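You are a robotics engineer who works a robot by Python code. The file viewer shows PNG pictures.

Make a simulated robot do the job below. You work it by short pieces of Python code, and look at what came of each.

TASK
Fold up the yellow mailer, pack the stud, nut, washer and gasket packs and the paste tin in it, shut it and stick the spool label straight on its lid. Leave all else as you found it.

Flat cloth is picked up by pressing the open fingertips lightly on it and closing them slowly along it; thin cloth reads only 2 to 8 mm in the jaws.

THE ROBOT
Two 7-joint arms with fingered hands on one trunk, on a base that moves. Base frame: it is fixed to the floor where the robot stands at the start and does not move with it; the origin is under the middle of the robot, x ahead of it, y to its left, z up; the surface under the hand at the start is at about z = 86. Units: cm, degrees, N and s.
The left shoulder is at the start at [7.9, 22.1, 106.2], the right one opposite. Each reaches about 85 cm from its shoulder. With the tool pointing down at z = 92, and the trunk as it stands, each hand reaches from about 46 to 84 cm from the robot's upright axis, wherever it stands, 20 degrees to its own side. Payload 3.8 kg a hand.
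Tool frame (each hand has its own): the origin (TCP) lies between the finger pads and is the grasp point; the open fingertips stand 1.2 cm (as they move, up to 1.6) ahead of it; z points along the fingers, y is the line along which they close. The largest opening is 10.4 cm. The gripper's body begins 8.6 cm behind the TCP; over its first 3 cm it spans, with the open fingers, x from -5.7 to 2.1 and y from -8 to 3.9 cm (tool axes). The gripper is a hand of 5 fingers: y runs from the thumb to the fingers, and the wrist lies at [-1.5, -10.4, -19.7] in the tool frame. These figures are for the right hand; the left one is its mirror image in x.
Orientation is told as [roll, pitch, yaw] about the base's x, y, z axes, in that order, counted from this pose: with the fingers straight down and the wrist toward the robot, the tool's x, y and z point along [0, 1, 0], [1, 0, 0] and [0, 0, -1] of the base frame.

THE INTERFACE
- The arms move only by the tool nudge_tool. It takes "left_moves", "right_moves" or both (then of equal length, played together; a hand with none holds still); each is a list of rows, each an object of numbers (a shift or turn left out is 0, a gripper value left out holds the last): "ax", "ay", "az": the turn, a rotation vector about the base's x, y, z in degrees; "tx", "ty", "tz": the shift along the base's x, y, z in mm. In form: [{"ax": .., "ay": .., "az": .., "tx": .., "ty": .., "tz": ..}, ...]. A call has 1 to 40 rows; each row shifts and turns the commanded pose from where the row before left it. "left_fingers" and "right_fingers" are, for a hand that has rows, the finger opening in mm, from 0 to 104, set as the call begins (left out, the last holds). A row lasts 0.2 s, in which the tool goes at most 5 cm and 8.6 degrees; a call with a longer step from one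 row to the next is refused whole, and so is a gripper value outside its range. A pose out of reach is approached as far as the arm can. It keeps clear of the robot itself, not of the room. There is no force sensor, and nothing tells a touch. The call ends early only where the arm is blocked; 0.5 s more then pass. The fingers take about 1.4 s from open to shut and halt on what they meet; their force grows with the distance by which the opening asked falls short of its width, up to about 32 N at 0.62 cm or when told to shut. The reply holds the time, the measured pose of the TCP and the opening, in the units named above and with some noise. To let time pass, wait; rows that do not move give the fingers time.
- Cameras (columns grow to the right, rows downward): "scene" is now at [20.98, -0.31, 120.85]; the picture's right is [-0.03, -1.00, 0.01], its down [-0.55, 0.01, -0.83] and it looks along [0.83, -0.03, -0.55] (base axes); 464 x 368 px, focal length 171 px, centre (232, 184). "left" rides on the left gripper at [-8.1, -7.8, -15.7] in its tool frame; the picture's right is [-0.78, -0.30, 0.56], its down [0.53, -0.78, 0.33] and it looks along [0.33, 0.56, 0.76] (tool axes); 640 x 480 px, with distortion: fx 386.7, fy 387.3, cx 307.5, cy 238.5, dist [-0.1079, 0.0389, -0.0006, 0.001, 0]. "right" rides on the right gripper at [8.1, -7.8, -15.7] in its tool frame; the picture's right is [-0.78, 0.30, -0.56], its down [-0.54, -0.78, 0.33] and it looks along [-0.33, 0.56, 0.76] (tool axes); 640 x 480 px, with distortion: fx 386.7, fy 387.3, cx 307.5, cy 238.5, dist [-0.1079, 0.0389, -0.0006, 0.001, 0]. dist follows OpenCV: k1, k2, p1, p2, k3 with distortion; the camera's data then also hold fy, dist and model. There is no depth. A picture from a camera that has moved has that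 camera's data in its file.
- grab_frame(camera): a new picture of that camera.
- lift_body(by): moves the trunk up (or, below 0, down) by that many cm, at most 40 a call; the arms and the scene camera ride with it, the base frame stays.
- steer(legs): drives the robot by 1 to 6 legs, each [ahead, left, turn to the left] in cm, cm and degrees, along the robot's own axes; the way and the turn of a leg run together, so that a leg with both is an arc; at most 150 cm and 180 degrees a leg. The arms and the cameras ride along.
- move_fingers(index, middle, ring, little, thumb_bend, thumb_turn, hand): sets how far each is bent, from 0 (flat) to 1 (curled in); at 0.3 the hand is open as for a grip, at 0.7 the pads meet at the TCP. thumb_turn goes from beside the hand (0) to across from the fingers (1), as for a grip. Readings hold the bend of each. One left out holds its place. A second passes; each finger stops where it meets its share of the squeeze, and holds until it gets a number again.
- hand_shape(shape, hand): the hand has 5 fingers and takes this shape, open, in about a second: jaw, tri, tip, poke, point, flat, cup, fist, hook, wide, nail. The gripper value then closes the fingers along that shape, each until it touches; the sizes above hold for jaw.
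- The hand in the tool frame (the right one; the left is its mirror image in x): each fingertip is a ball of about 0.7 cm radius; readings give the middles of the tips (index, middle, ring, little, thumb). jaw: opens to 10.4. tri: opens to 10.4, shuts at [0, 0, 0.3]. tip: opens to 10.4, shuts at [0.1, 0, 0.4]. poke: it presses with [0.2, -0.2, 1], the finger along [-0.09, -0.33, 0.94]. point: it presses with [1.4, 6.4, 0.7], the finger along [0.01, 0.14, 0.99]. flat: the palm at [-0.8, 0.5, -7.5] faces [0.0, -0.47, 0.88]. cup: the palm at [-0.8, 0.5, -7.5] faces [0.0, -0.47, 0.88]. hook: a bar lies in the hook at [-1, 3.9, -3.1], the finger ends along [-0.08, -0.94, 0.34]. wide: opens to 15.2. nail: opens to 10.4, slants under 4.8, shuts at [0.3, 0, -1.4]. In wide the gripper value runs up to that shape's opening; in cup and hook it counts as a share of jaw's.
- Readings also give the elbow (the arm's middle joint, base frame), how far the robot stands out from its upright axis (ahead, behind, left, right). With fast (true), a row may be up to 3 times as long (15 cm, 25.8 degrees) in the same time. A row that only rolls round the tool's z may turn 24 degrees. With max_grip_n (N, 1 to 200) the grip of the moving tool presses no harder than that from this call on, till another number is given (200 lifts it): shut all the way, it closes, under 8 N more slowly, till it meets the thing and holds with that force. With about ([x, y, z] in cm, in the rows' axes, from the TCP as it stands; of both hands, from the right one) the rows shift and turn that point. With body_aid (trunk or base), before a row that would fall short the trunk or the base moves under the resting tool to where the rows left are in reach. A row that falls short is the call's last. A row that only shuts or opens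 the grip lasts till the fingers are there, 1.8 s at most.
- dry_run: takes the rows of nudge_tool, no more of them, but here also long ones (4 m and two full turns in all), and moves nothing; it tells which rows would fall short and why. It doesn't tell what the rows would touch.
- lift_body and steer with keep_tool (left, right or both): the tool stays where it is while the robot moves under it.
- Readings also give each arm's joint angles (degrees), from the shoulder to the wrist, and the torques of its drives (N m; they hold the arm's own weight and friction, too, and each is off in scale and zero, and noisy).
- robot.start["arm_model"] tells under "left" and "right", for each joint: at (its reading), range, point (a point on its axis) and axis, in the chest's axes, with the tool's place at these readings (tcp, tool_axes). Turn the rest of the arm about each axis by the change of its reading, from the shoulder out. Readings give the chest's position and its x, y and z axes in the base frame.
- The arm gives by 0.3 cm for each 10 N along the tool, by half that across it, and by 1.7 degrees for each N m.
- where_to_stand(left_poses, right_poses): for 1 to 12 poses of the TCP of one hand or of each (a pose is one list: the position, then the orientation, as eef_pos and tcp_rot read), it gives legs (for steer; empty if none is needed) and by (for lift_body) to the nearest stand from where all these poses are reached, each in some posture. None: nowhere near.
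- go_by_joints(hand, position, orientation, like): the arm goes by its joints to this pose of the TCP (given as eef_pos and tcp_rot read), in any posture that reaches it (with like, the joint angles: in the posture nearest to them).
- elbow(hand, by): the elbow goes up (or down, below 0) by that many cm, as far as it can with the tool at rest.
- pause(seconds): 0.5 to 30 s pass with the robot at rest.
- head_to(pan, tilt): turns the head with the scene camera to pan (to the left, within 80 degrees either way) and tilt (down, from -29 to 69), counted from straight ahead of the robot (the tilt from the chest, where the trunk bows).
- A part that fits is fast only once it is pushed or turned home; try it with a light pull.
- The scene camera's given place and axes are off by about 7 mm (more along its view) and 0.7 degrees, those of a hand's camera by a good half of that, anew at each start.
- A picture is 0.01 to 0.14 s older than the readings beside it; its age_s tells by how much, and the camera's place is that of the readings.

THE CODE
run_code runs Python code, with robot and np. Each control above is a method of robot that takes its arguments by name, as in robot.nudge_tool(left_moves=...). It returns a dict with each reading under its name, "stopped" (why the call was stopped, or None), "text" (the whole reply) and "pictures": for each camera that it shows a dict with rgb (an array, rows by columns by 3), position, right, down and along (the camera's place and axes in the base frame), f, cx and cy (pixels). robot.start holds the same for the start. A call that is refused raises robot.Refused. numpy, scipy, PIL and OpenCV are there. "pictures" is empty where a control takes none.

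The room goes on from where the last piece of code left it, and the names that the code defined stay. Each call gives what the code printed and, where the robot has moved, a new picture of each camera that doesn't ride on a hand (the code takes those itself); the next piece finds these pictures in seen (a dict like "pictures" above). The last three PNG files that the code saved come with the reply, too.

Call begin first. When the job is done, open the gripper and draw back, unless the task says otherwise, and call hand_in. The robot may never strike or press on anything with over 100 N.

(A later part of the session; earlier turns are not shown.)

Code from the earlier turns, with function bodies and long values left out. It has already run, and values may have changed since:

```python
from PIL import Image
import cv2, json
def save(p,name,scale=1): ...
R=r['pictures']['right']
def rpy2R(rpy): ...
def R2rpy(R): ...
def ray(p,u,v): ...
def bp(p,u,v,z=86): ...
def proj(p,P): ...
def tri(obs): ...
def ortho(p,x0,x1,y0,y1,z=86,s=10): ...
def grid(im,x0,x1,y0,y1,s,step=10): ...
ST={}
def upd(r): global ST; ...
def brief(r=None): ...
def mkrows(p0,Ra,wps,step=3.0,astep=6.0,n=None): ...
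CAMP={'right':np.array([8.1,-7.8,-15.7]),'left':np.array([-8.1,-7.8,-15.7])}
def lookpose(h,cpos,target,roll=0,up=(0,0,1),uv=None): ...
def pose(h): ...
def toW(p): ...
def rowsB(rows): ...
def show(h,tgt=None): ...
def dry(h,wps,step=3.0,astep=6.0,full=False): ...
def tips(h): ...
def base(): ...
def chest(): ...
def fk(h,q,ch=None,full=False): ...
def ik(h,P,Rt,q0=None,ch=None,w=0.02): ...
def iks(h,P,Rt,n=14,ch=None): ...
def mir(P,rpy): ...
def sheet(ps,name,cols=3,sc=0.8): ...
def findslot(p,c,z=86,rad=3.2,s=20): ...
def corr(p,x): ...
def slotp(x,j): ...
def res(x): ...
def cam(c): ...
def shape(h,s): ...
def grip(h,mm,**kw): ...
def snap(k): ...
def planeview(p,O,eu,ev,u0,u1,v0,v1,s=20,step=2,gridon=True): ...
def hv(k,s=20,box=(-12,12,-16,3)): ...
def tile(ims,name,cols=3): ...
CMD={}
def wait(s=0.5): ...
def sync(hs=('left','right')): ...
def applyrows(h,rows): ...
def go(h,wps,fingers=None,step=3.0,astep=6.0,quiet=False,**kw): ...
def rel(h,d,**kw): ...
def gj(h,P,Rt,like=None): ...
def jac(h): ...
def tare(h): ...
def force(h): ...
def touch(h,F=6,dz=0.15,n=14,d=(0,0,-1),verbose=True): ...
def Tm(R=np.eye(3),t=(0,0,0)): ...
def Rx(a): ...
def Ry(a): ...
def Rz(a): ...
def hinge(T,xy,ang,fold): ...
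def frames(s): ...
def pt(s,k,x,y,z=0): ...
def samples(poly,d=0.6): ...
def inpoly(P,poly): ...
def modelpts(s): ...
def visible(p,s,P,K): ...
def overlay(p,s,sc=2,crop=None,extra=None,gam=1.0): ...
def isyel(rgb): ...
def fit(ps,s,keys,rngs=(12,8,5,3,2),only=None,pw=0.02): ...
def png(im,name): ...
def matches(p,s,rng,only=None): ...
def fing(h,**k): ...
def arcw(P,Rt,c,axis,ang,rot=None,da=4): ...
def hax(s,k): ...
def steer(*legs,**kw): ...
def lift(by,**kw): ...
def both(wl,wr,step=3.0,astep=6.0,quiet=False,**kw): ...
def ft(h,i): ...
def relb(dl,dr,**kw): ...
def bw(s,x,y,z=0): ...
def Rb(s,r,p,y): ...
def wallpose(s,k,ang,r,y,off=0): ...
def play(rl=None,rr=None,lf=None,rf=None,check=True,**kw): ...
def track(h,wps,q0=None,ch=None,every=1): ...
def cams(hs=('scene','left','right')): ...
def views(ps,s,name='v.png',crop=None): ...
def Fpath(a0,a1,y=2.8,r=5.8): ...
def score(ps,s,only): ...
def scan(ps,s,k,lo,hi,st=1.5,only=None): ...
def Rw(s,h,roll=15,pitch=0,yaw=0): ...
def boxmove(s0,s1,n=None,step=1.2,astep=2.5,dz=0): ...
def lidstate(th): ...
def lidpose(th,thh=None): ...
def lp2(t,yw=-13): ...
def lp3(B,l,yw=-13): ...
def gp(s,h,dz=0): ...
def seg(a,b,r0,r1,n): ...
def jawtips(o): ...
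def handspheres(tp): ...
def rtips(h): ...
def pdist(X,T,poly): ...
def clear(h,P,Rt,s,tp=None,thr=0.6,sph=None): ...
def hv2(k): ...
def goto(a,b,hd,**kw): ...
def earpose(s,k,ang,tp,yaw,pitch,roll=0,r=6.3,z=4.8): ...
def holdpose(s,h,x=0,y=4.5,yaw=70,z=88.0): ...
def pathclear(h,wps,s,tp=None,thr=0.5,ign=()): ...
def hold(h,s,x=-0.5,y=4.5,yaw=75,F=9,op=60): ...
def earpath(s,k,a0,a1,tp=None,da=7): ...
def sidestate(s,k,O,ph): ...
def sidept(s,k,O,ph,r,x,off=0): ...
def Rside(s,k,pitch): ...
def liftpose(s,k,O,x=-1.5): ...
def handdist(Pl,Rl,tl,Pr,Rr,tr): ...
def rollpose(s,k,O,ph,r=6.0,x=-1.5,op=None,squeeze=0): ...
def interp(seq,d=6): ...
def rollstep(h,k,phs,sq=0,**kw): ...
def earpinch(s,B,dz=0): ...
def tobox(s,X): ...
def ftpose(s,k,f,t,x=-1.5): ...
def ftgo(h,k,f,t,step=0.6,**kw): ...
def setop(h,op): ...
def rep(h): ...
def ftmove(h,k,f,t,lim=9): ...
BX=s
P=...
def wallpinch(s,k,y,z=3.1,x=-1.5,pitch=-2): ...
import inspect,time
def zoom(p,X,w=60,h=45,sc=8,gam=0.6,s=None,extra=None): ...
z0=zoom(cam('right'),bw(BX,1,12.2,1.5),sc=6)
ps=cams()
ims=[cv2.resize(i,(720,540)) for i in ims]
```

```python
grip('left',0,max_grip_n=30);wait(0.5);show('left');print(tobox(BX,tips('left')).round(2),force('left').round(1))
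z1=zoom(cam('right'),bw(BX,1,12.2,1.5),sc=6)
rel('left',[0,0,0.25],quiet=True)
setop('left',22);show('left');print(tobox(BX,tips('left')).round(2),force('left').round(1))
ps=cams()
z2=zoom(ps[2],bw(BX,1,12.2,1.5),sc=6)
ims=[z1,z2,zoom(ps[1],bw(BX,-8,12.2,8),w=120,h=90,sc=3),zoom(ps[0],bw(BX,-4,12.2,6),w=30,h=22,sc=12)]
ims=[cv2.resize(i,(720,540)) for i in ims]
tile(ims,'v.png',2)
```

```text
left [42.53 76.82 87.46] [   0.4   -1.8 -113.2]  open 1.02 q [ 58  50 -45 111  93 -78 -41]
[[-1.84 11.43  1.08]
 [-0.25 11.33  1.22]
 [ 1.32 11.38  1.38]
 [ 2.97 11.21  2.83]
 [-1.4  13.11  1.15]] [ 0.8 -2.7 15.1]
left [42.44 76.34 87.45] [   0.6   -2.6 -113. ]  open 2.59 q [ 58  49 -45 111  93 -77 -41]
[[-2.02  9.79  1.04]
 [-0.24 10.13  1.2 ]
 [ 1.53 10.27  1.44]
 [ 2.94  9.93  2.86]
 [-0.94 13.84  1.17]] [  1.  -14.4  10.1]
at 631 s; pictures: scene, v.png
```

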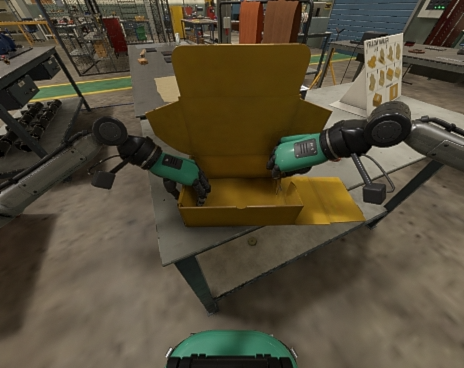

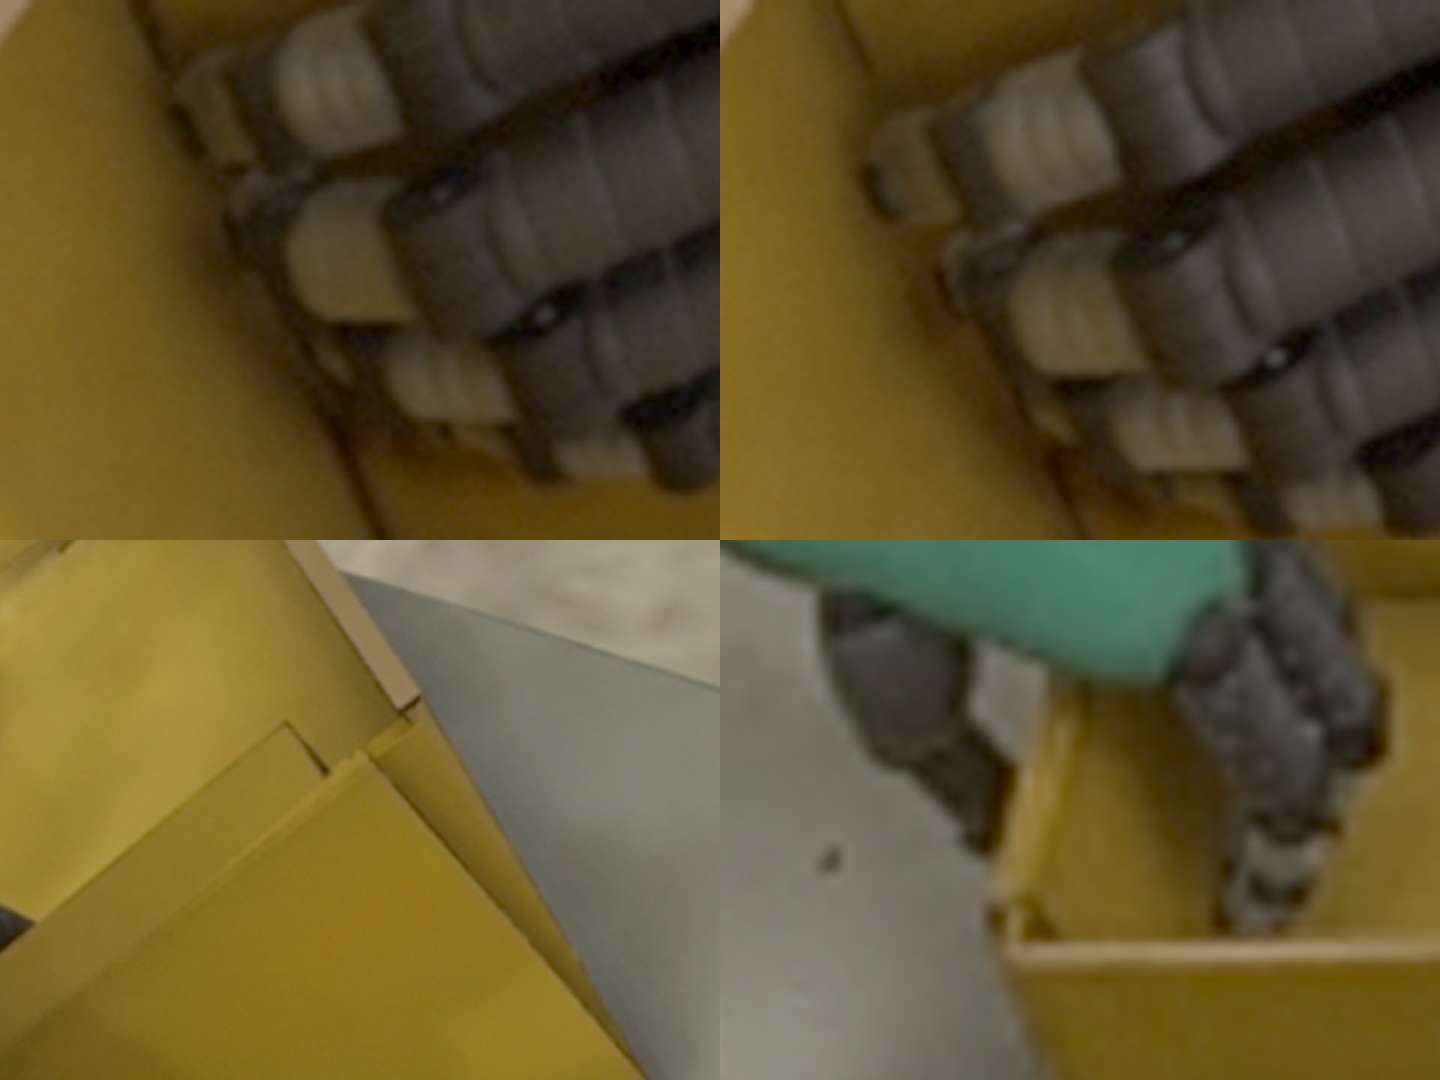

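```python
pA=ps[2]
rel('left',[0,0,0.6],quiet=True);print(tobox(BX,pose('left')[0]).round(2),tobox(BX,tips('left')).round(2),force('left').round(1))
rel('left',[0,0,1.0],quiet=True);print(tobox(BX,pose('left')[0]).round(2),tobox(BX,tips('left')).round(2),force('left').round(1))
ps=cams()
ex=[bw(BX,x,y,0.12) for x in(-5.6,-3.1,3.1,5.6) for y in (12,11,10)]
ims=[zoom(pA,bw(BX,1,12.2,1.5),w=90,h=68,sc=4,extra=ex),zoom(ps[2],bw(BX,1,12.2,1.5),w=90,h=68,sc=4,extra=ex),zoom(ps[1],bw(BX,-8,12.2,8),w=120,h=90,sc=3),zoom(ps[0],bw(BX,-4,12.2,6),w=30,h=22,sc=12)]
ims=[cv2.resize(i,(720,540)) for i in ims]
tile(ims,'v.png',2)
```

```text
[-1.39 12.35  1.35] [[-2.11 10.51  0.92]
 [-0.4  10.35  1.36]
 [ 1.47 10.46  1.49]
 [ 2.86 10.1   2.83]
 [-1.1  14.06  1.06]] [ -0.1 -10.3   4.1]
[-1.39 12.31  2.04] [[-1.94 11.12  1.58]
 [-0.3  10.23  2.  ]
 [ 1.46 10.4   2.16]
 [ 2.85 10.03  3.5 ]
 [-1.11 14.02  1.76]] [-0.  -6.3 -0.5]
at 632 s; pictures: scene, v.png
```

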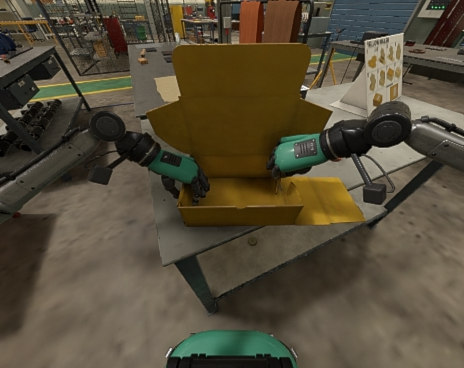

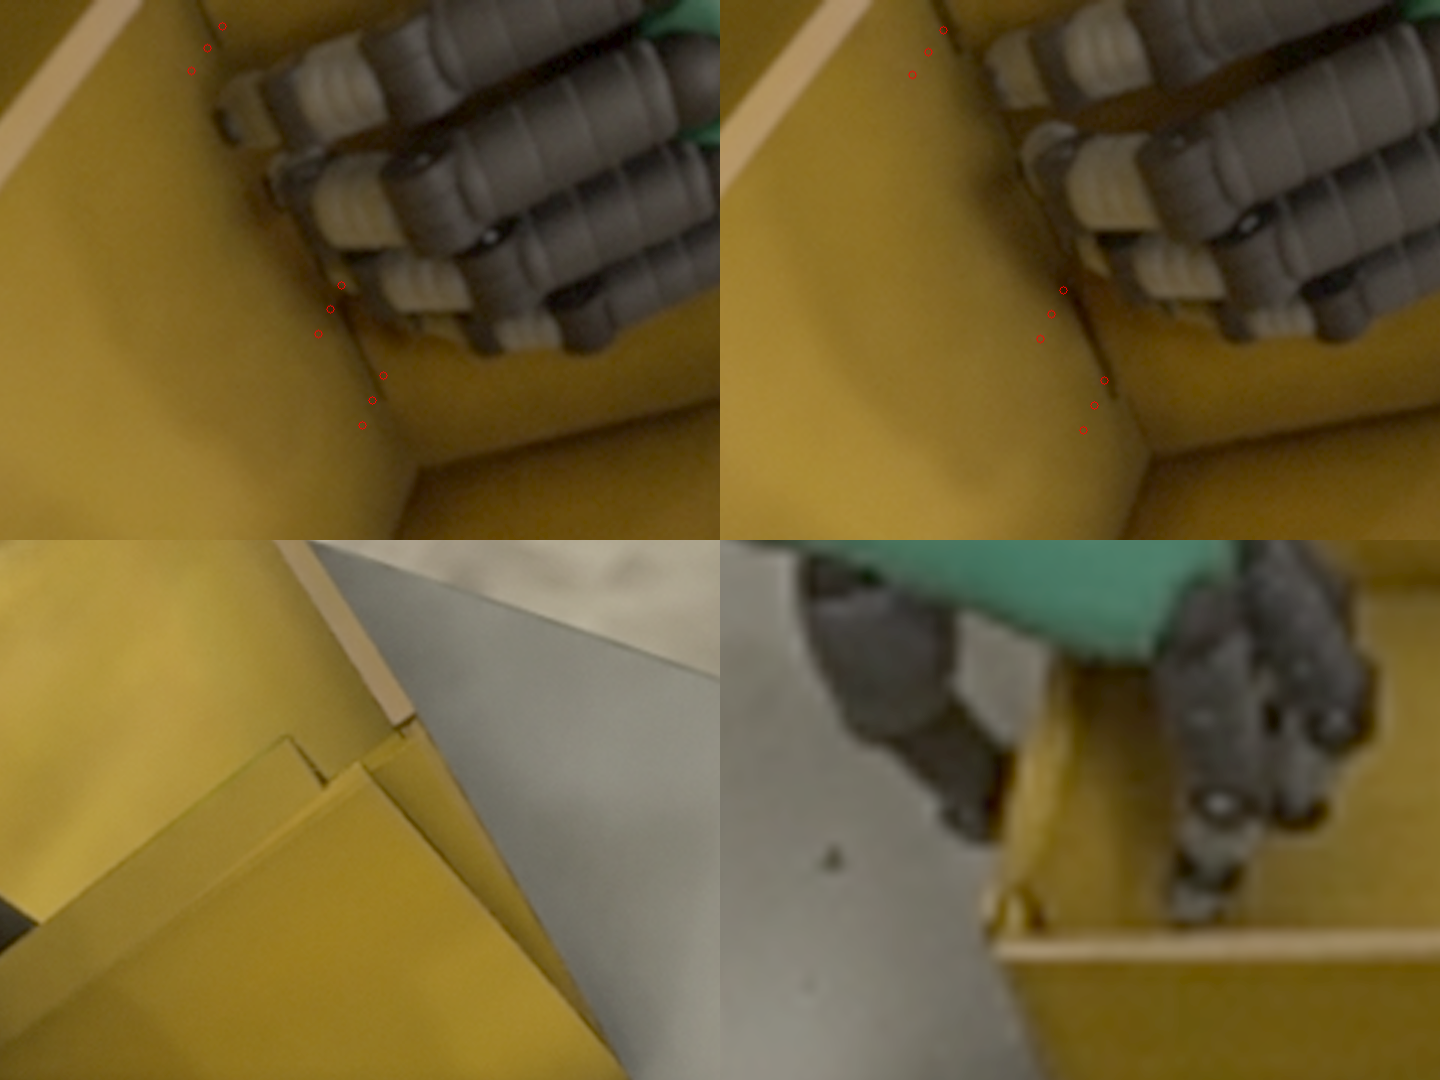

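```python
rel('left',[0,0,0.6],quiet=True)
setop('left',42);print(tobox(BX,pose('left')[0]).round(2),tobox(BX,tips('left')).round(2),force('left').round(1))
wait(0.5)
ps=cams()
ims=[zoom(ps[2],bw(BX,1,12.2,1.5),w=90,h=68,sc=4,extra=ex),overlay(ps[1],None,1.125),zoom(ps[1],bw(BX,-8,12.2,8),w=120,h=90,sc=3),zoom(ps[0],bw(BX,-4,12.2,6),w=30,h=22,sc=12)]
ims=[cv2.resize(i,(720,540)) for i in ims]
tile(ims,'v.png',2)
```

```text
[-1.38 12.5   2.63] [[-2.01  9.57  2.03]
 [-0.19  9.62  2.4 ]
 [ 1.46  9.74  2.64]
 [ 2.95  9.47  3.87]
 [-0.78 15.34  2.29]] [-0.6 -5.3  0.8]
at 634 s; pictures: scene, v.png
```

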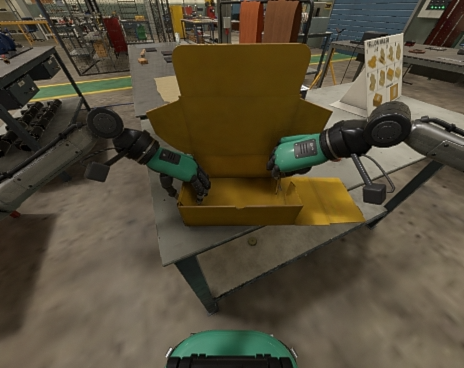

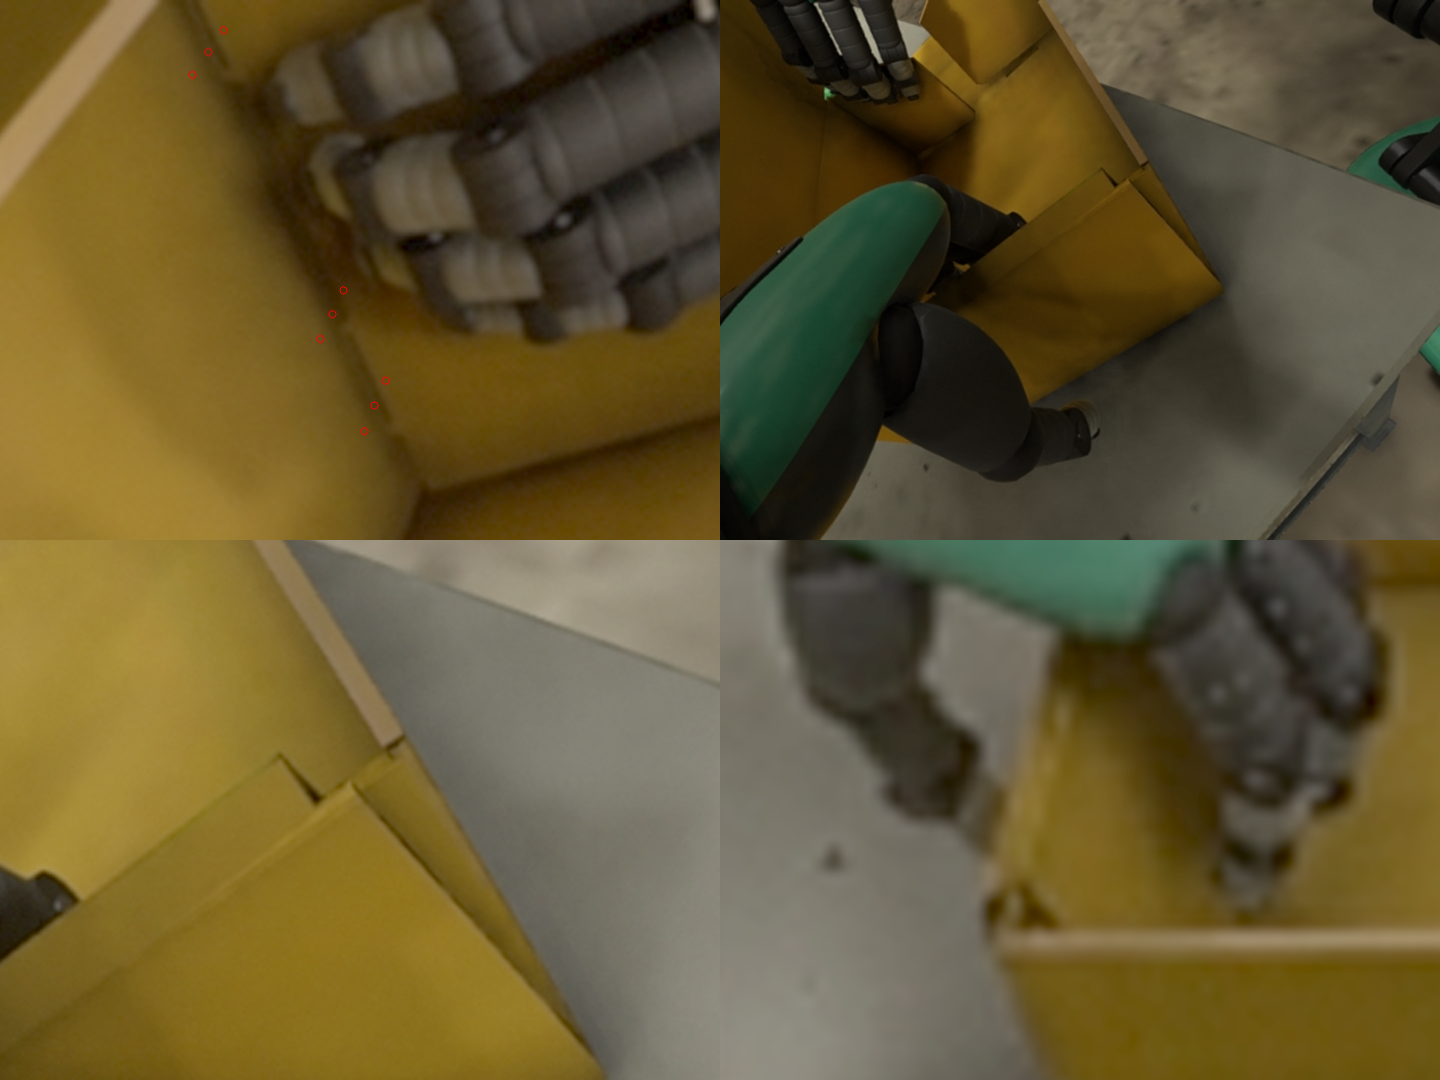

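```python
print(CMD['left'][0],CMD['right'][0],pose('right')[0])
setop('left',20)
grip('left',0,max_grip_n=8);wait(0.3);print(tobox(BX,pose('left')[0]).round(2),tobox(BX,tips('left')).round(2),force('left').round(1))
rel('right',[0,0,0.35],quiet=True)
setop('right',26);show('right')
P,R=CMD['right']
go('right',(P-R[:,2]*7+np.array([0,0,2.]),R))
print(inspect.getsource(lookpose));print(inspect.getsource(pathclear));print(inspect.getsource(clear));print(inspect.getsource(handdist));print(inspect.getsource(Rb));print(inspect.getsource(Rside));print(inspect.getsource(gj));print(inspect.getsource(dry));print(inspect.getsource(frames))
ps=cams();views(ps,BX,'v.png','raw')
```

```text
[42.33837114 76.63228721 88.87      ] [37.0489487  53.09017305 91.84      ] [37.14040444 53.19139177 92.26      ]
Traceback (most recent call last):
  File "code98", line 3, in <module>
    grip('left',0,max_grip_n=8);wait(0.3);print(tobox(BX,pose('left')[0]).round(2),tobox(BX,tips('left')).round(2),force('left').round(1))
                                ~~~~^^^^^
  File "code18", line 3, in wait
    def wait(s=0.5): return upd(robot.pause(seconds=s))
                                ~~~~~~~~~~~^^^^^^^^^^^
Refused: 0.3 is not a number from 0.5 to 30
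at 637 s; pictures: scene
```

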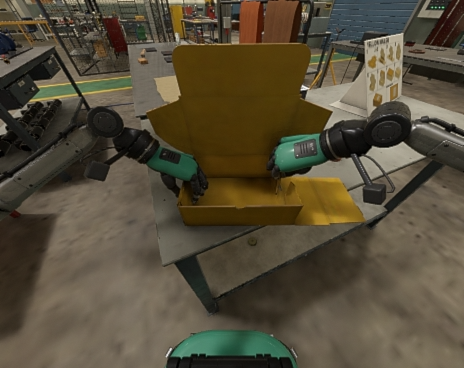

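```python
wait(0.5);print(tobox(BX,pose('left')[0]).round(2),tobox(BX,tips('left')).round(2),force('left').round(1))
rel('right',[0,0,0.35],quiet=True)
setop('right',26);show('right')
P,R=CMD['right']
go('right',(P-R[:,2]*7+np.array([0,0,2.]),R))
ps=cams();views(ps,BX,'v.png','raw')
```

```text
[-1.31 12.58  2.68] [[-1.9  11.51  2.29]
 [-0.16 11.2   2.37]
 [ 1.43 11.11  2.76]
 [ 3.   11.42  3.89]
 [-1.39 13.5   2.45]] [-0.1 -3.9 -0.4]
right [37.2 53.2 92.3] [-28.3   0.   65.5]  open 2.63 q [ 73  66 -60 122  87 -55 -47]
right [ 34.26  54.68 100.38] [-28.3   0.   65.5] err [0.2  0.23 0.01] open 2.73 q [ 80  67 -52 127  94 -64 -41]
at 640 s; pictures: scene, v.png
```

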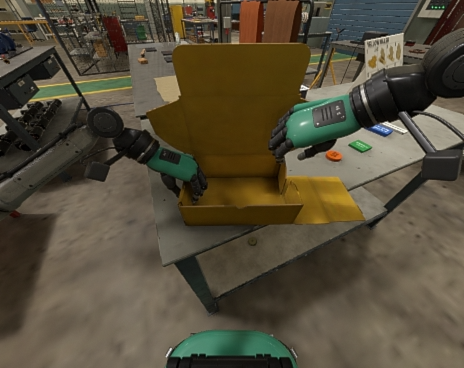

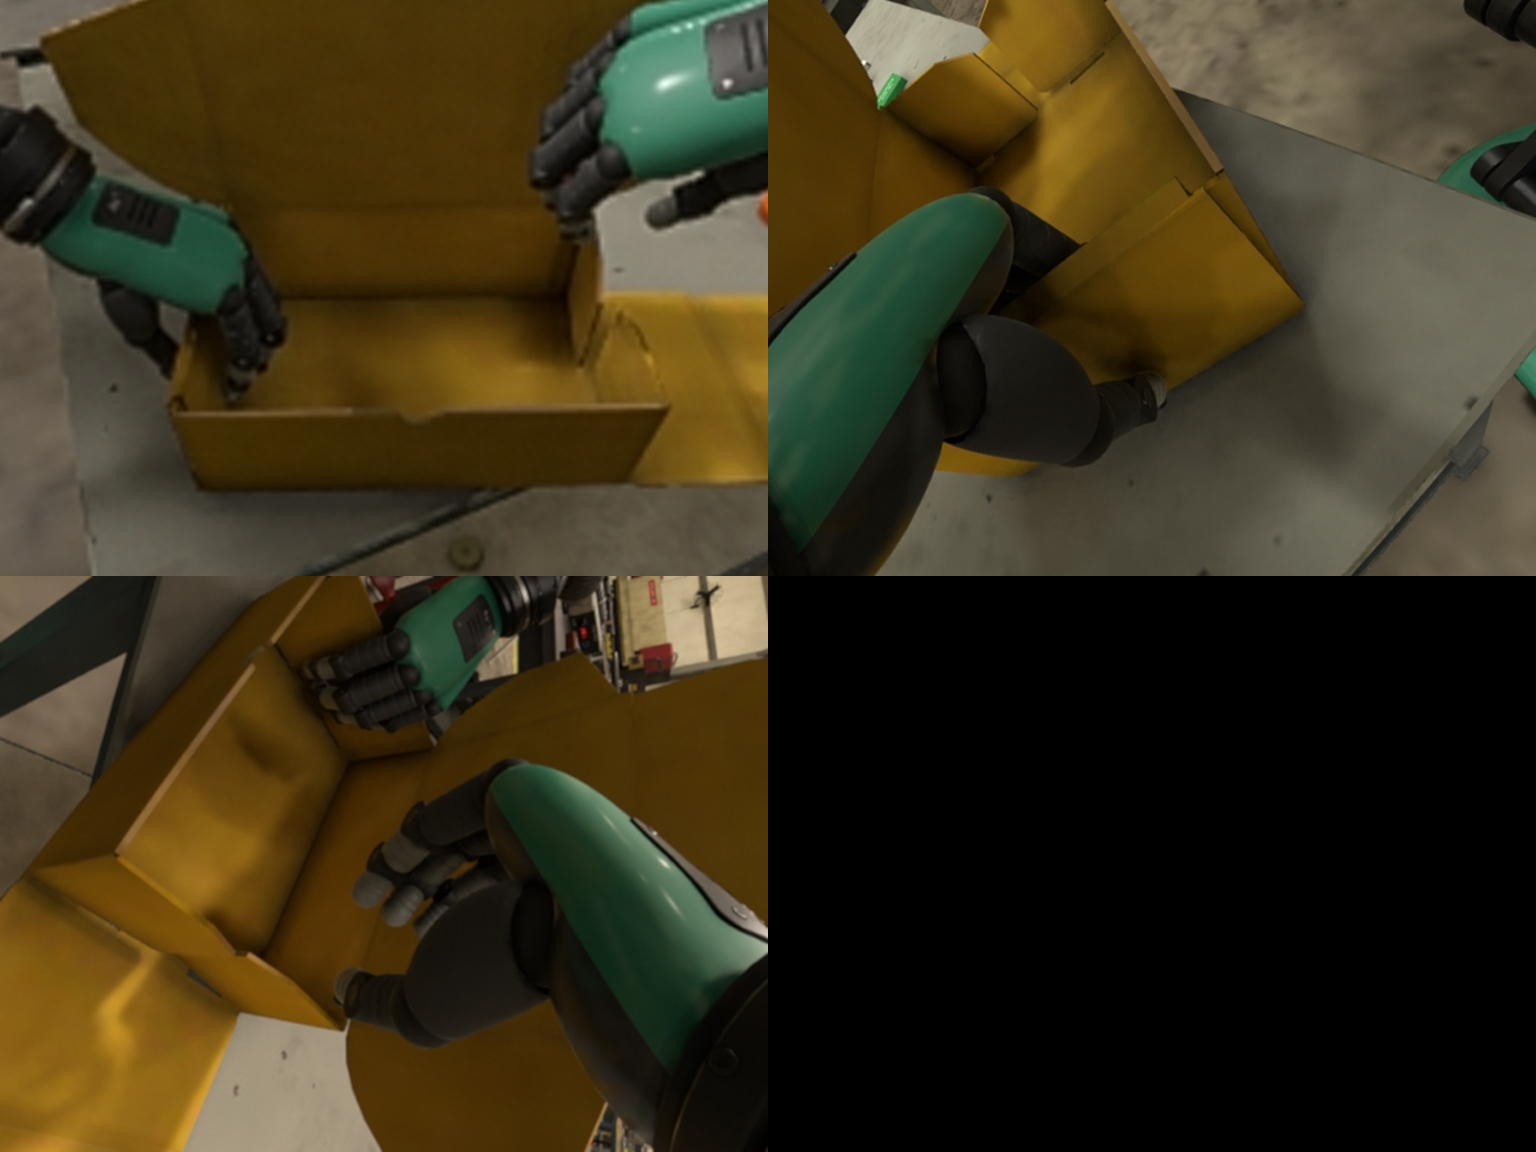

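```python
BX.update(L=90,Li=180,BR=92)
shape('right','poke');print(rtips('right').round(2))
PK=rtips('right').copy()
tgt=bw(BX,-6.3,12.2,8.93+0.7)
tl=rtips('left');Pl,Rl=pose('left')
for yaw in (20,45,70,90):
  for pit in (-20,-40):
    for rol in (-30,0,30):
        Rt=Rb(BX,rol,pit,yaw);P=tgt-Rt@PK[0]
        q,e=ik('right',P,Rt,np.array(ST['right_joint angles']),None)
        fd=Rt@np.array([-0.09,-0.33,0.94])
        print(yaw,pit,rol,handdist(Pl,Rl,tl,P,Rt,PK),'e%.1f'%e,q.round().astype(int),(Rz(-BX['yaw'])@fd).round(2),tobox(BX,P+Rt@CAMP['right']).round(),clear('right',P,Rt,BX,PK,0.3))
```

```text
[[ 0.13  0.59  0.58]
 [-0.94 -0.26 -4.49]
 [-2.53 -0.68 -5.1 ]
 [-3.87 -0.98 -5.72]
 [ 1.19  0.   -3.82]]
20 -20 -30 cam-palm 1.3 e0.0 [  29  -20  -65  117  -54 -106    8] [ 0.14 -0.53 -0.84] [-22.  22.  16.] FL:tip0 0.2 | L:tip0 0.2 | Lr:tip0 -0.0 | Li:tip0 -0.0
20 -20 0 palm-f1 1.1 e0.0 [112  19 -95 133  39 -87  98] [ 0.04 -0.08 -1.  ] [-22.  15.  22.] FL:tip0 0.2 | L:tip0 0.2 | Lr:tip0 -0.0 | Li:tip0 -0.0
20 -20 30 palm-f1 0.2 e0.0 [ 61  35 -62 138  27 -66  74] [-0.15  0.36 -0.92] [-19.   6.  24.] FL:tip0 0.2 | L:tip0 0.2 | Lr:tip0 -0.0 | Li:tip0 -0.0
20 -40 -30 cam-f0 2.5 e0.0 [ 19 -10 -71 121 -70 -87  23] [ 0.41 -0.43 -0.8 ] [-24.  22.  12.] FL:tip0 0.2 | L:tip0 0.2 | Lr:tip0 -0.0 | Li:tip0 -0.0
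20 -40 0 palm-f1 2.7 e0.0 [ 26   7 -63 139 -34 -80  37] [ 0.36  0.04 -0.93] [-25.  14.  17.] FL:tip0 0.2 | L:tip0 0.2 | Lr:tip0 -0.0 | Li:tip0 -0.0
20 -40 30 palm-f1 1.5 e0.0 [ 24  27 -47 142   3 -49  49] [ 0.15  0.47 -0.87] [-23.   5.  18.] FL:tip0 0.2 | L:tip0 0.2 | Lr:tip0 -0.0 | Li:tip0 -0.0
45 -20 -30 palm-f1 2.1 e0.0 [ 117   12 -101  132   35  -90   76] [ 0.35 -0.42 -0.84] [-25.  15.  16.] FL:tip0 0.2 | L:tip0 0.2 | Lr:tip0 -0.0 | Li:tip0 -0.0
45 -20 0 palm-f1 0.8 e0.0 [ 86  33 -76 135  38 -69  58] [ 0.07 -0.06 -1.  ] [-21.   8.  22.] FL:tip0 0.2 | L:tip0 0.2 | Lr:tip0 -0.0 | Li:tip0 -0.0
45 -20 30 palm-f2 -0.8 e0.0 [ 63  39 -57 126  67 -48  35] [-0.29  0.27 -0.92] [-15.   1.  24.] FL:tip0 0.2 | L:tip0 0.2 | Lr:tip0 -0.0 | Li:tip0 -0.0
45 -40 -30 palm-tip0 3.0 e0.0 [ 24   8 -66 138 -39 -74  17] [ 0.56 -0.22 -0.8 ] [-26.  14.  12.] FL:tip0 0.2 | L:tip0 0.2 | Lr:tip0 -0.0 | Li:tip0 -0.0
45 -40 0 palm-f2 2.0 e0.0 [ 44  32 -58 142   6 -58  41] [ 0.31  0.18 -0.93] [-24.   6.  17.] FL:tip0 0.2 | L:tip0 0.2 | Lr:tip0 -0.0 | Li:tip0 -0.0
45 -40 30 f0-f2 0.1 e0.0 [ 42  40 -48 130  61 -30  16] [-0.07  0.49 -0.87] [-18.  -1.  18.] FL:tip0 0.2 | L:tip0 0.2 | Lr:tip0 -0.0 | Li:tip0 -0.0
70 -20 -30 palm-f2 2.4 e0.0 [ 81  31 -77 138  25 -71  31] [ 0.5  -0.23 -0.84] [-24.   7.  16.] FL:tip0 0.2 | L:tip0 0.2 | Lr:tip0 -0.0 | Li:tip0 -0.0
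70 -20 0 palm-f2 0.3 e0.0 [ 76  37 -65 127  66 -54  15] [ 0.09 -0.02 -1.  ] [-18.   2.  22.] FL:tip0 0.2 | L:tip0 0.2 | Lr:tip0 -0.0 | Li:tip0 -0.0
70 -20 30 palm-f2 -1.7 e0.0 [ 64  29 -51 107  99 -62  -7] [-0.37  0.12 -0.92] [-10.  -1.  24.] FL:tip0 0.2 | L:tip0 0.2 | Lr:tip0 -0.0 | Li:tip0 -0.0
70 -40 -30 palm-tip0 3.0 e0.0 [ 37  30 -57 143   0 -52  15] [ 0.6   0.04 -0.8 ] [-25.   5.  12.] FL:tip0 0.2 | L:tip0 0.2 | Lr:tip0 -0.0 | Li:tip0 -0.0
70 -40 0 palm-f2 1.1 e0.0 [ 49  40 -51 132  59 -36   1] [ 0.2   0.3  -0.93] [-20.  -1.  17.] FL:tip0 0.2 | L:tip0 0.2 | Lr:tip0 -0.0 | Li:tip0 -0.0
70 -40 30 palm-f2 -1.2 e0.0 [ 46  28 -41 110 106 -54 -29] [-0.27  0.42 -0.87] [-11.  -5.  18.] FL:tip0 0.2 | L:tip0 0.2 | Lr:tip0 -0.0 | Li:tip0 -0.0
90 -20 -30 palm-f2 2.4 e0.0 [ 72  38 -66 135  48 -51  -1] [ 0.55 -0.05 -0.84] [-21.   1.  16.] FL:tip0 0.2 | L:tip0 0.2 | Lr:tip0 -0.0 | Li:tip0 -0.0
90 -20 0 palm-f2 -0.1 e0.0 [ 73  33 -60 115  92 -58 -20] [ 0.09  0.01 -1.  ] [-14.  -1.  22.] FL:tip0 0.2 | L:tip0 0.2 | Lr:tip0 -0.0 | Li:tip0 -0.0
90 -20 30 palm-f3 -1.9 e0.0 [ 71  20 -55  89 115 -77 -27] [-0.39 -0.02 -0.92] [-5. -2. 24.] FL:tip0 0.2 | lid:wrist -3.8 | T:wrist -3.2 | DR:wrist -0.7 | L:tip0 0.2 | Lr:tip0 -0.0 | Li:tip0 -0.0
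90 -40 -30 palm-f2 2.7 e0.0 [ 40  38 -48 136  46 -35 -16] [ 0.55  0.24 -0.8 ] [-21.  -1.  12.] F:th 0.2 | FL:tip0 0.2 | L:tip0 0.2 | Lr:tip0 -0.0 | Li:tip0 -0.0
90 -40 0 palm-f2 0.3 e0.0 [ 51  33 -46 117  99 -49 -39] [ 0.09  0.35 -0.93] [-14.  -5.  17.] FL:tip0 0.2 | L:tip0 0.2 | Lr:tip0 -0.0 | Li:tip0 -0.0
90 -40 30 palm-f3 -1.8 e0.0 [ 55  17 -42  89 118 -76 -42] [-0.39  0.3  -0.87] [-5. -6. 18.] FL:tip0 0.2 | lid:wrist -4.4 | DR:wrist -4.4 | L:tip0 0.2 | Lr:tip0 -0.0 | Li:tip0 -0.0
at 642 s; pictures: scene
```

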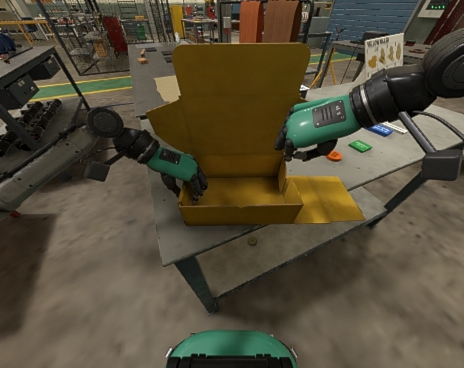

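```python
Rt=Rb(BX,-24,-22,65);Pp=tgt-Rt@PK[0]
print(handdist(Pl,Rl,tl,Pp,Rt,PK),handdist(Pl,Rl,tl,Pp+[0,0,2.5],Rt,PK))
P0=CMD['right'][0]
w=[(bw(BX,-9,-4,16),Rt),(Pp+Rz(BX['yaw'])@np.array([-3,-3,3.]),Rt),(Pp+[0,0,2.5],Rt)]
print(dry('right',w),pathclear('right',w,BX,PK,0.5))
go('right',w)
ps=cams()
ims=[overlay(ps[2],None,1.125),zoom(ps[2],bw(BX,-7.8,12.2,8.5),w=48,h=36,sc=7.5),zoom(ps[1],bw(BX,-8,12.2,8),w=120,h=90,sc=3),zoom(ps[2],bw(BX,0,12.2,1),w=90,h=68,sc=4)]
ims=[cv2.resize(i,(720,540)) for i in ims]
tile(ims,'v.png',2)
```

```text
palm-f2 2.1 palm-tip0 2.5
right hand would fall short: row 4, 5, 6 (row 4: joint 4 at its end (1 is at the shoulder); short by 0.9 cm and 2.0 degrees; another posture of the arm reaches the last pose; with body_aid the robot looks for a place from which the rows are in reach) True
Traceback (most recent call last):
  File "code101", line 6, in <module>
    go('right',w)
    ~~^^^^^^^^^^^
  File "code18", line 34, in go
    ok=play(rl=rows,lf=fingers,**kw) if h=='left' else play(rr=rows,rf=fingers,**kw)
                                                       ~~~~^^^^^^^^^^^^^^^^^^^^^^^^^
  File "code37", line 13, in play
    if not t.startswith('every'): raise RuntimeError('dry: '+t)
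                                  ^^^^^^^^^^^^^^^^^^^^^^^^^^^^^
RuntimeError: dry: right hand would fall short: row 4, 5, 6 (row 4: joint 4 at its end (1 is at the shoulder); short by 0.9 cm and 2.0 degrees; another posture of the arm reaches the last pose; with body_aid the robot looks for a place from which the rows are in reach)
at 642 s; pictures: scene
```

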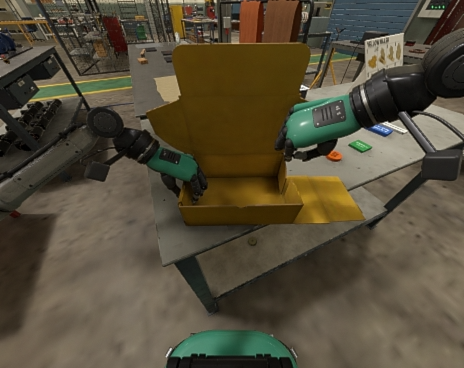

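```python
Rt=Rb(BX,-20,-20,68);Pp=tgt-Rt@PK[0]
print(handdist(Pl,Rl,tl,Pp,Rt,PK),handdist(Pl,Rl,tl,Pp+[0,0,2.5],Rt,PK))
w=[(bw(BX,-5.5,2,14),Rb(BX,-5,-20,80)),(Pp+Rz(BX['yaw'])@np.array([-1,-3,2.8]),Rb(BX,-15,-20,70)),(Pp+[0,0,2.5],Rt)]
print([handdist(Pl,Rl,tl,p,r,PK) for p,r in w])
print(dry('right',w),pathclear('right',w,BX,PK,0.5))
go('right',w)
ps=cams()
ims=[overlay(ps[2],None,1.125),zoom(ps[2],bw(BX,-7.8,12.2,8.5),w=48,h=36,sc=7.5),zoom(ps[1],bw(BX,-8,12.2,8),w=120,h=90,sc=3),zoom(ps[2],bw(BX,0,12.2,1),w=90,h=68,sc=4)]
ims=[cv2.resize(i,(720,540)) for i in ims]
tile(ims,'v.png',2)
```

```text
palm-f2 1.7 palm-tip0 2.5
['f0-tip0 6.4', 'palm-tip0 3.7', 'palm-tip0 2.5']
every row is in reach True
right [37.59 77.98 98.89] [-20.3 -20.2  45.2] err [0.34 0.14 0.29] open 0.0 q [ 84  32 -70 135  40 -67  30]
at 644 s; pictures: scene, v.png
```

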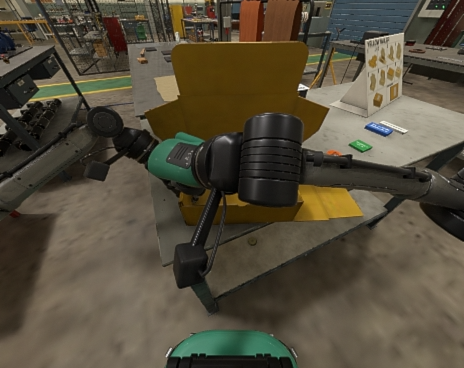

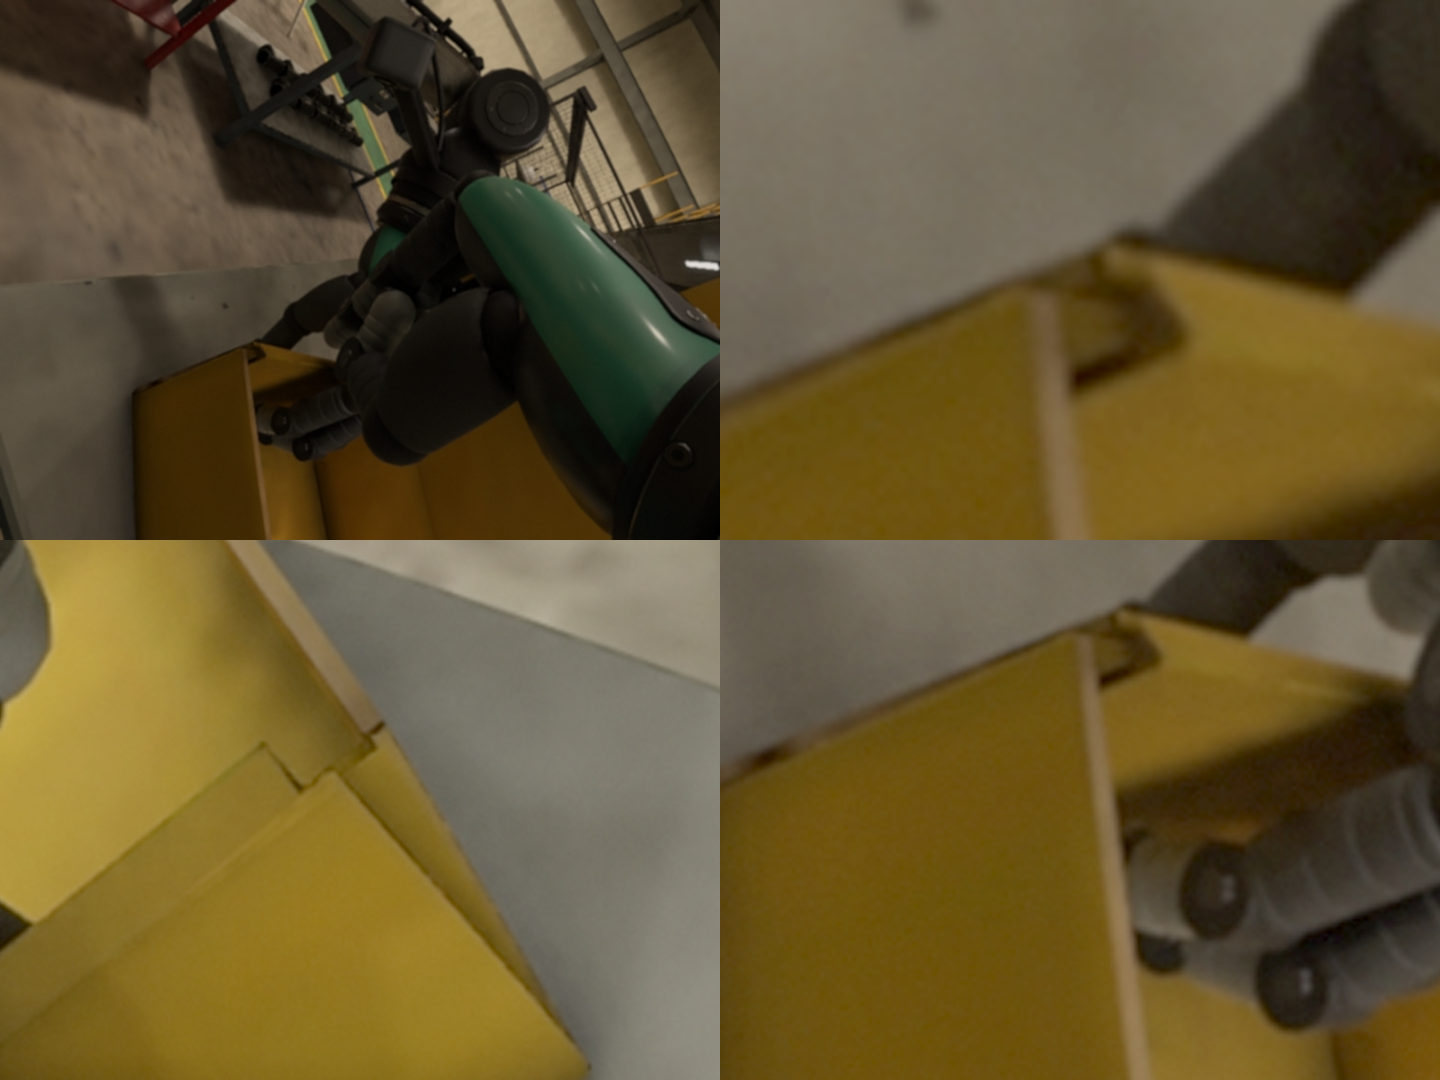

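```python
def unzoom(p,X,w,h,sc,uv):
    c=proj(p,np.array(X,float));u=int(np.clip(c[0]-w,0,p['rgb'].shape[1]-2*w));v=int(np.clip(c[1]-h,0,p['rgb'].shape[0]-2*h))
    return (u+(uv[0]+.5)/sc-.5,v+(uv[1]+.5)/sc-.5)
for nm,l,r in [('ridge in',(265,745-540),(1187-720,335)),('ridge out',(302,790-540),(1150-720,278)),('outer top corner',(333,773-540),(1108-720,250)),('front wall corner',(380,727-540),(1040-720,295))]:
    a=unzoom(ps[1],bw(BX,-8,12.2,8),120,90,3,l);b=unzoom(ps[2],bw(BX,-7.8,12.2,8.5),48,36,7.5,r)
    try:
        X=tri([(ps[1],*a),(ps[2],*b)])
    except Exception as e:
        X=tri((ps[1],*a),(ps[2],*b))
    print(nm,X, tobox(BX,X[0] if isinstance(X,tuple) else X).round(2))
print(tobox(BX,tips('right')).round(2))
```

```text
ridge in (array([36.39606039, 78.3111698 , 95.25529914]), [0.0052190239836527996, 0.005219023983657712]) [-7.63 11.63  9.14]
ridge out (array([36.5725936 , 78.79651743, 94.96761541]), [0.05084178862512606, 0.05084178862510887]) [-7.65 12.14  8.85]
outer top corner (array([36.25850839, 79.0536666 , 94.98035821]), [0.018028384310037133, 0.018028384310029608]) [-8.04 12.26  8.86]
front wall corner (array([35.57719579, 78.96450729, 94.79941436]), [0.06458741108011946, 0.06458741108010864]) [-8.64 11.91  8.68]
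[[-6.44 12.02 12.5 ]
 [-7.92 10.25 17.13]
 [-6.94  9.08 18.17]
 [-6.36  8.22 19.13]
 [-8.79 11.08 16.12]]
at 644 s; pictures: none, as the robot has not moved
```

```python
lft=Rz(BX['yaw'])@np.array([0,1.,0]);fwd=Rz(BX['yaw'])@np.array([1.,0,0])
rel('right',-0.35*lft+[0,0,-1.9],quiet=True);print(tobox(BX,ft('right',0)).round(2))
tare('right');ims=[]
for i in range(16):
    rel('right',[0,0,-0.18],quiet=True);f=force('right')
    print(i,tobox(BX,ft('right',0)).round(2),(Rz(-BX['yaw'])@f).round(1),rtips('right')[0].round(2))
    if np.linalg.norm(f)>20: break
ps=cams()
def look4(ps):
    ims=[overlay(ps[2],None,1.125),zoom(ps[2],bw(BX,-7.8,12.2,8.5),w=48,h=36,sc=7.5),zoom(ps[1],bw(BX,-8,12.2,8),w=120,h=90,sc=3),zoom(ps[2],bw(BX,0,12.2,1),w=90,h=68,sc=4)]
    tile([cv2.resize(i,(720,540)) for i in ims],'v.png',2)
look4(ps)
```

```text
[-10.43 -74.5  -85.86]
0 [-10.43 -74.5  -85.86] [-0.4 -0.5  0.7] [0.23 0.09 0.26]
1 [-10.43 -74.5  -85.86] [-0.7 -0.7  0.7] [0.23 0.09 0.26]
2 [-10.43 -74.5  -85.86] [-0.3 -0.7  0.8] [0.23 0.09 0.26]
3 [-10.43 -74.5  -85.86] [-0.6 -1.   1.6] [0.23 0.09 0.26]
4 [-10.43 -74.5  -85.86] [ 0.9 -0.6  4.1] [0.23 0.09 0.26]
5 [-10.43 -74.5  -85.86] [-0.5 -1.4  8.1] [0.23 0.09 0.26]
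6 [-10.43 -74.5  -85.86] [ 0.7 -2.7 12.3] [0.23 0.09 0.26]
7 [-10.43 -74.5  -85.86] [ 0.6 -1.8 14. ] [0.23 0.09 0.26]
8 [-10.43 -74.5  -85.86] [-0.8 -3.4 18.1] [0.23 0.09 0.26]
9 [-10.44 -74.4  -85.75] [-1.8 -4.  22.7] [0.26 0.19 0.37]
at 650 s; pictures: scene, v.png
```

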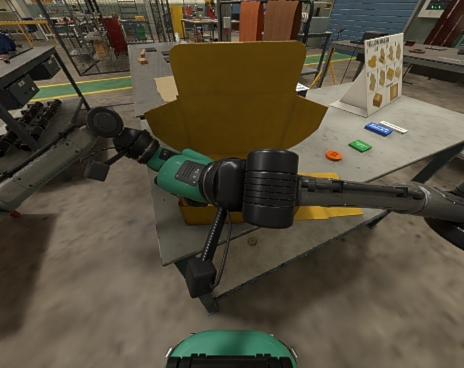

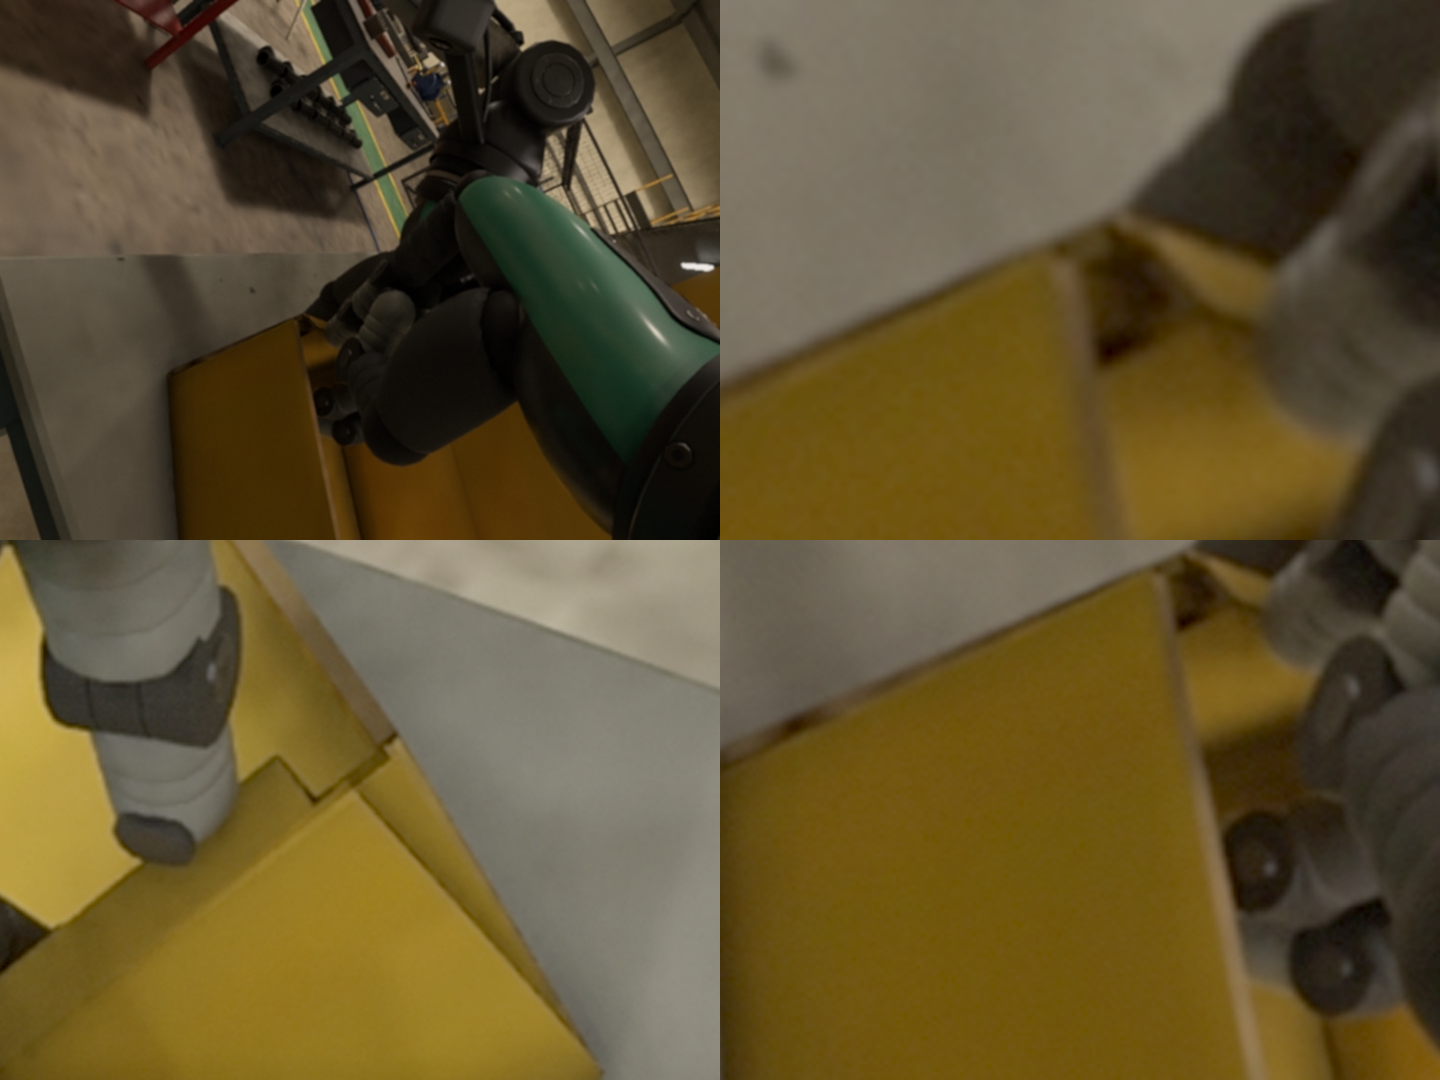

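```python
def rt(): return tobox(BX,tips('right')[0]).round(2),(Rz(-BX['yaw'])@force('right')).round(1)
print(rt(),tobox(BX,tips('left')).round(2))
grip('left',0,max_grip_n=18);wait(0.5);print(rt(),tobox(BX,tips('left')).round(2),force('left').round(1))
grip('left',0,max_grip_n=32);wait(0.5);print(rt(),tobox(BX,tips('left')).round(2),force('left').round(1))
ps=cams();look4(ps)
```

```text
(array([-6.56, 11.61,  9.61]), array([-1.8, -4. , 22.7])) [[-2.17 11.31  2.31]
 [-0.43 11.12  2.53]
 [ 1.22 10.99  2.82]
 [ 2.91 11.48  4.02]
 [-1.39 13.34  2.39]]
(array([-6.45, 11.39,  9.59]), array([ 1. , -1.9, 21.3])) [[-2.04 11.39  2.18]
 [-0.41 11.27  2.34]
 [ 1.17 11.21  2.75]
 [ 2.88 11.48  3.87]
 [-1.41 13.3   2.29]] [ 1.1 -4.  -0.2]
(array([-6.54, 11.8 ,  9.63]), array([-2.4, -3. , 20.3])) [[-2.12 11.51  2.24]
 [-0.51 11.49  2.37]
 [ 1.19 11.4   2.79]
 [ 2.94 11.65  3.83]
 [-1.37 13.17  2.32]] [ 1.9 -3.3 -0.7]
at 652 s; pictures: scene, v.png
```

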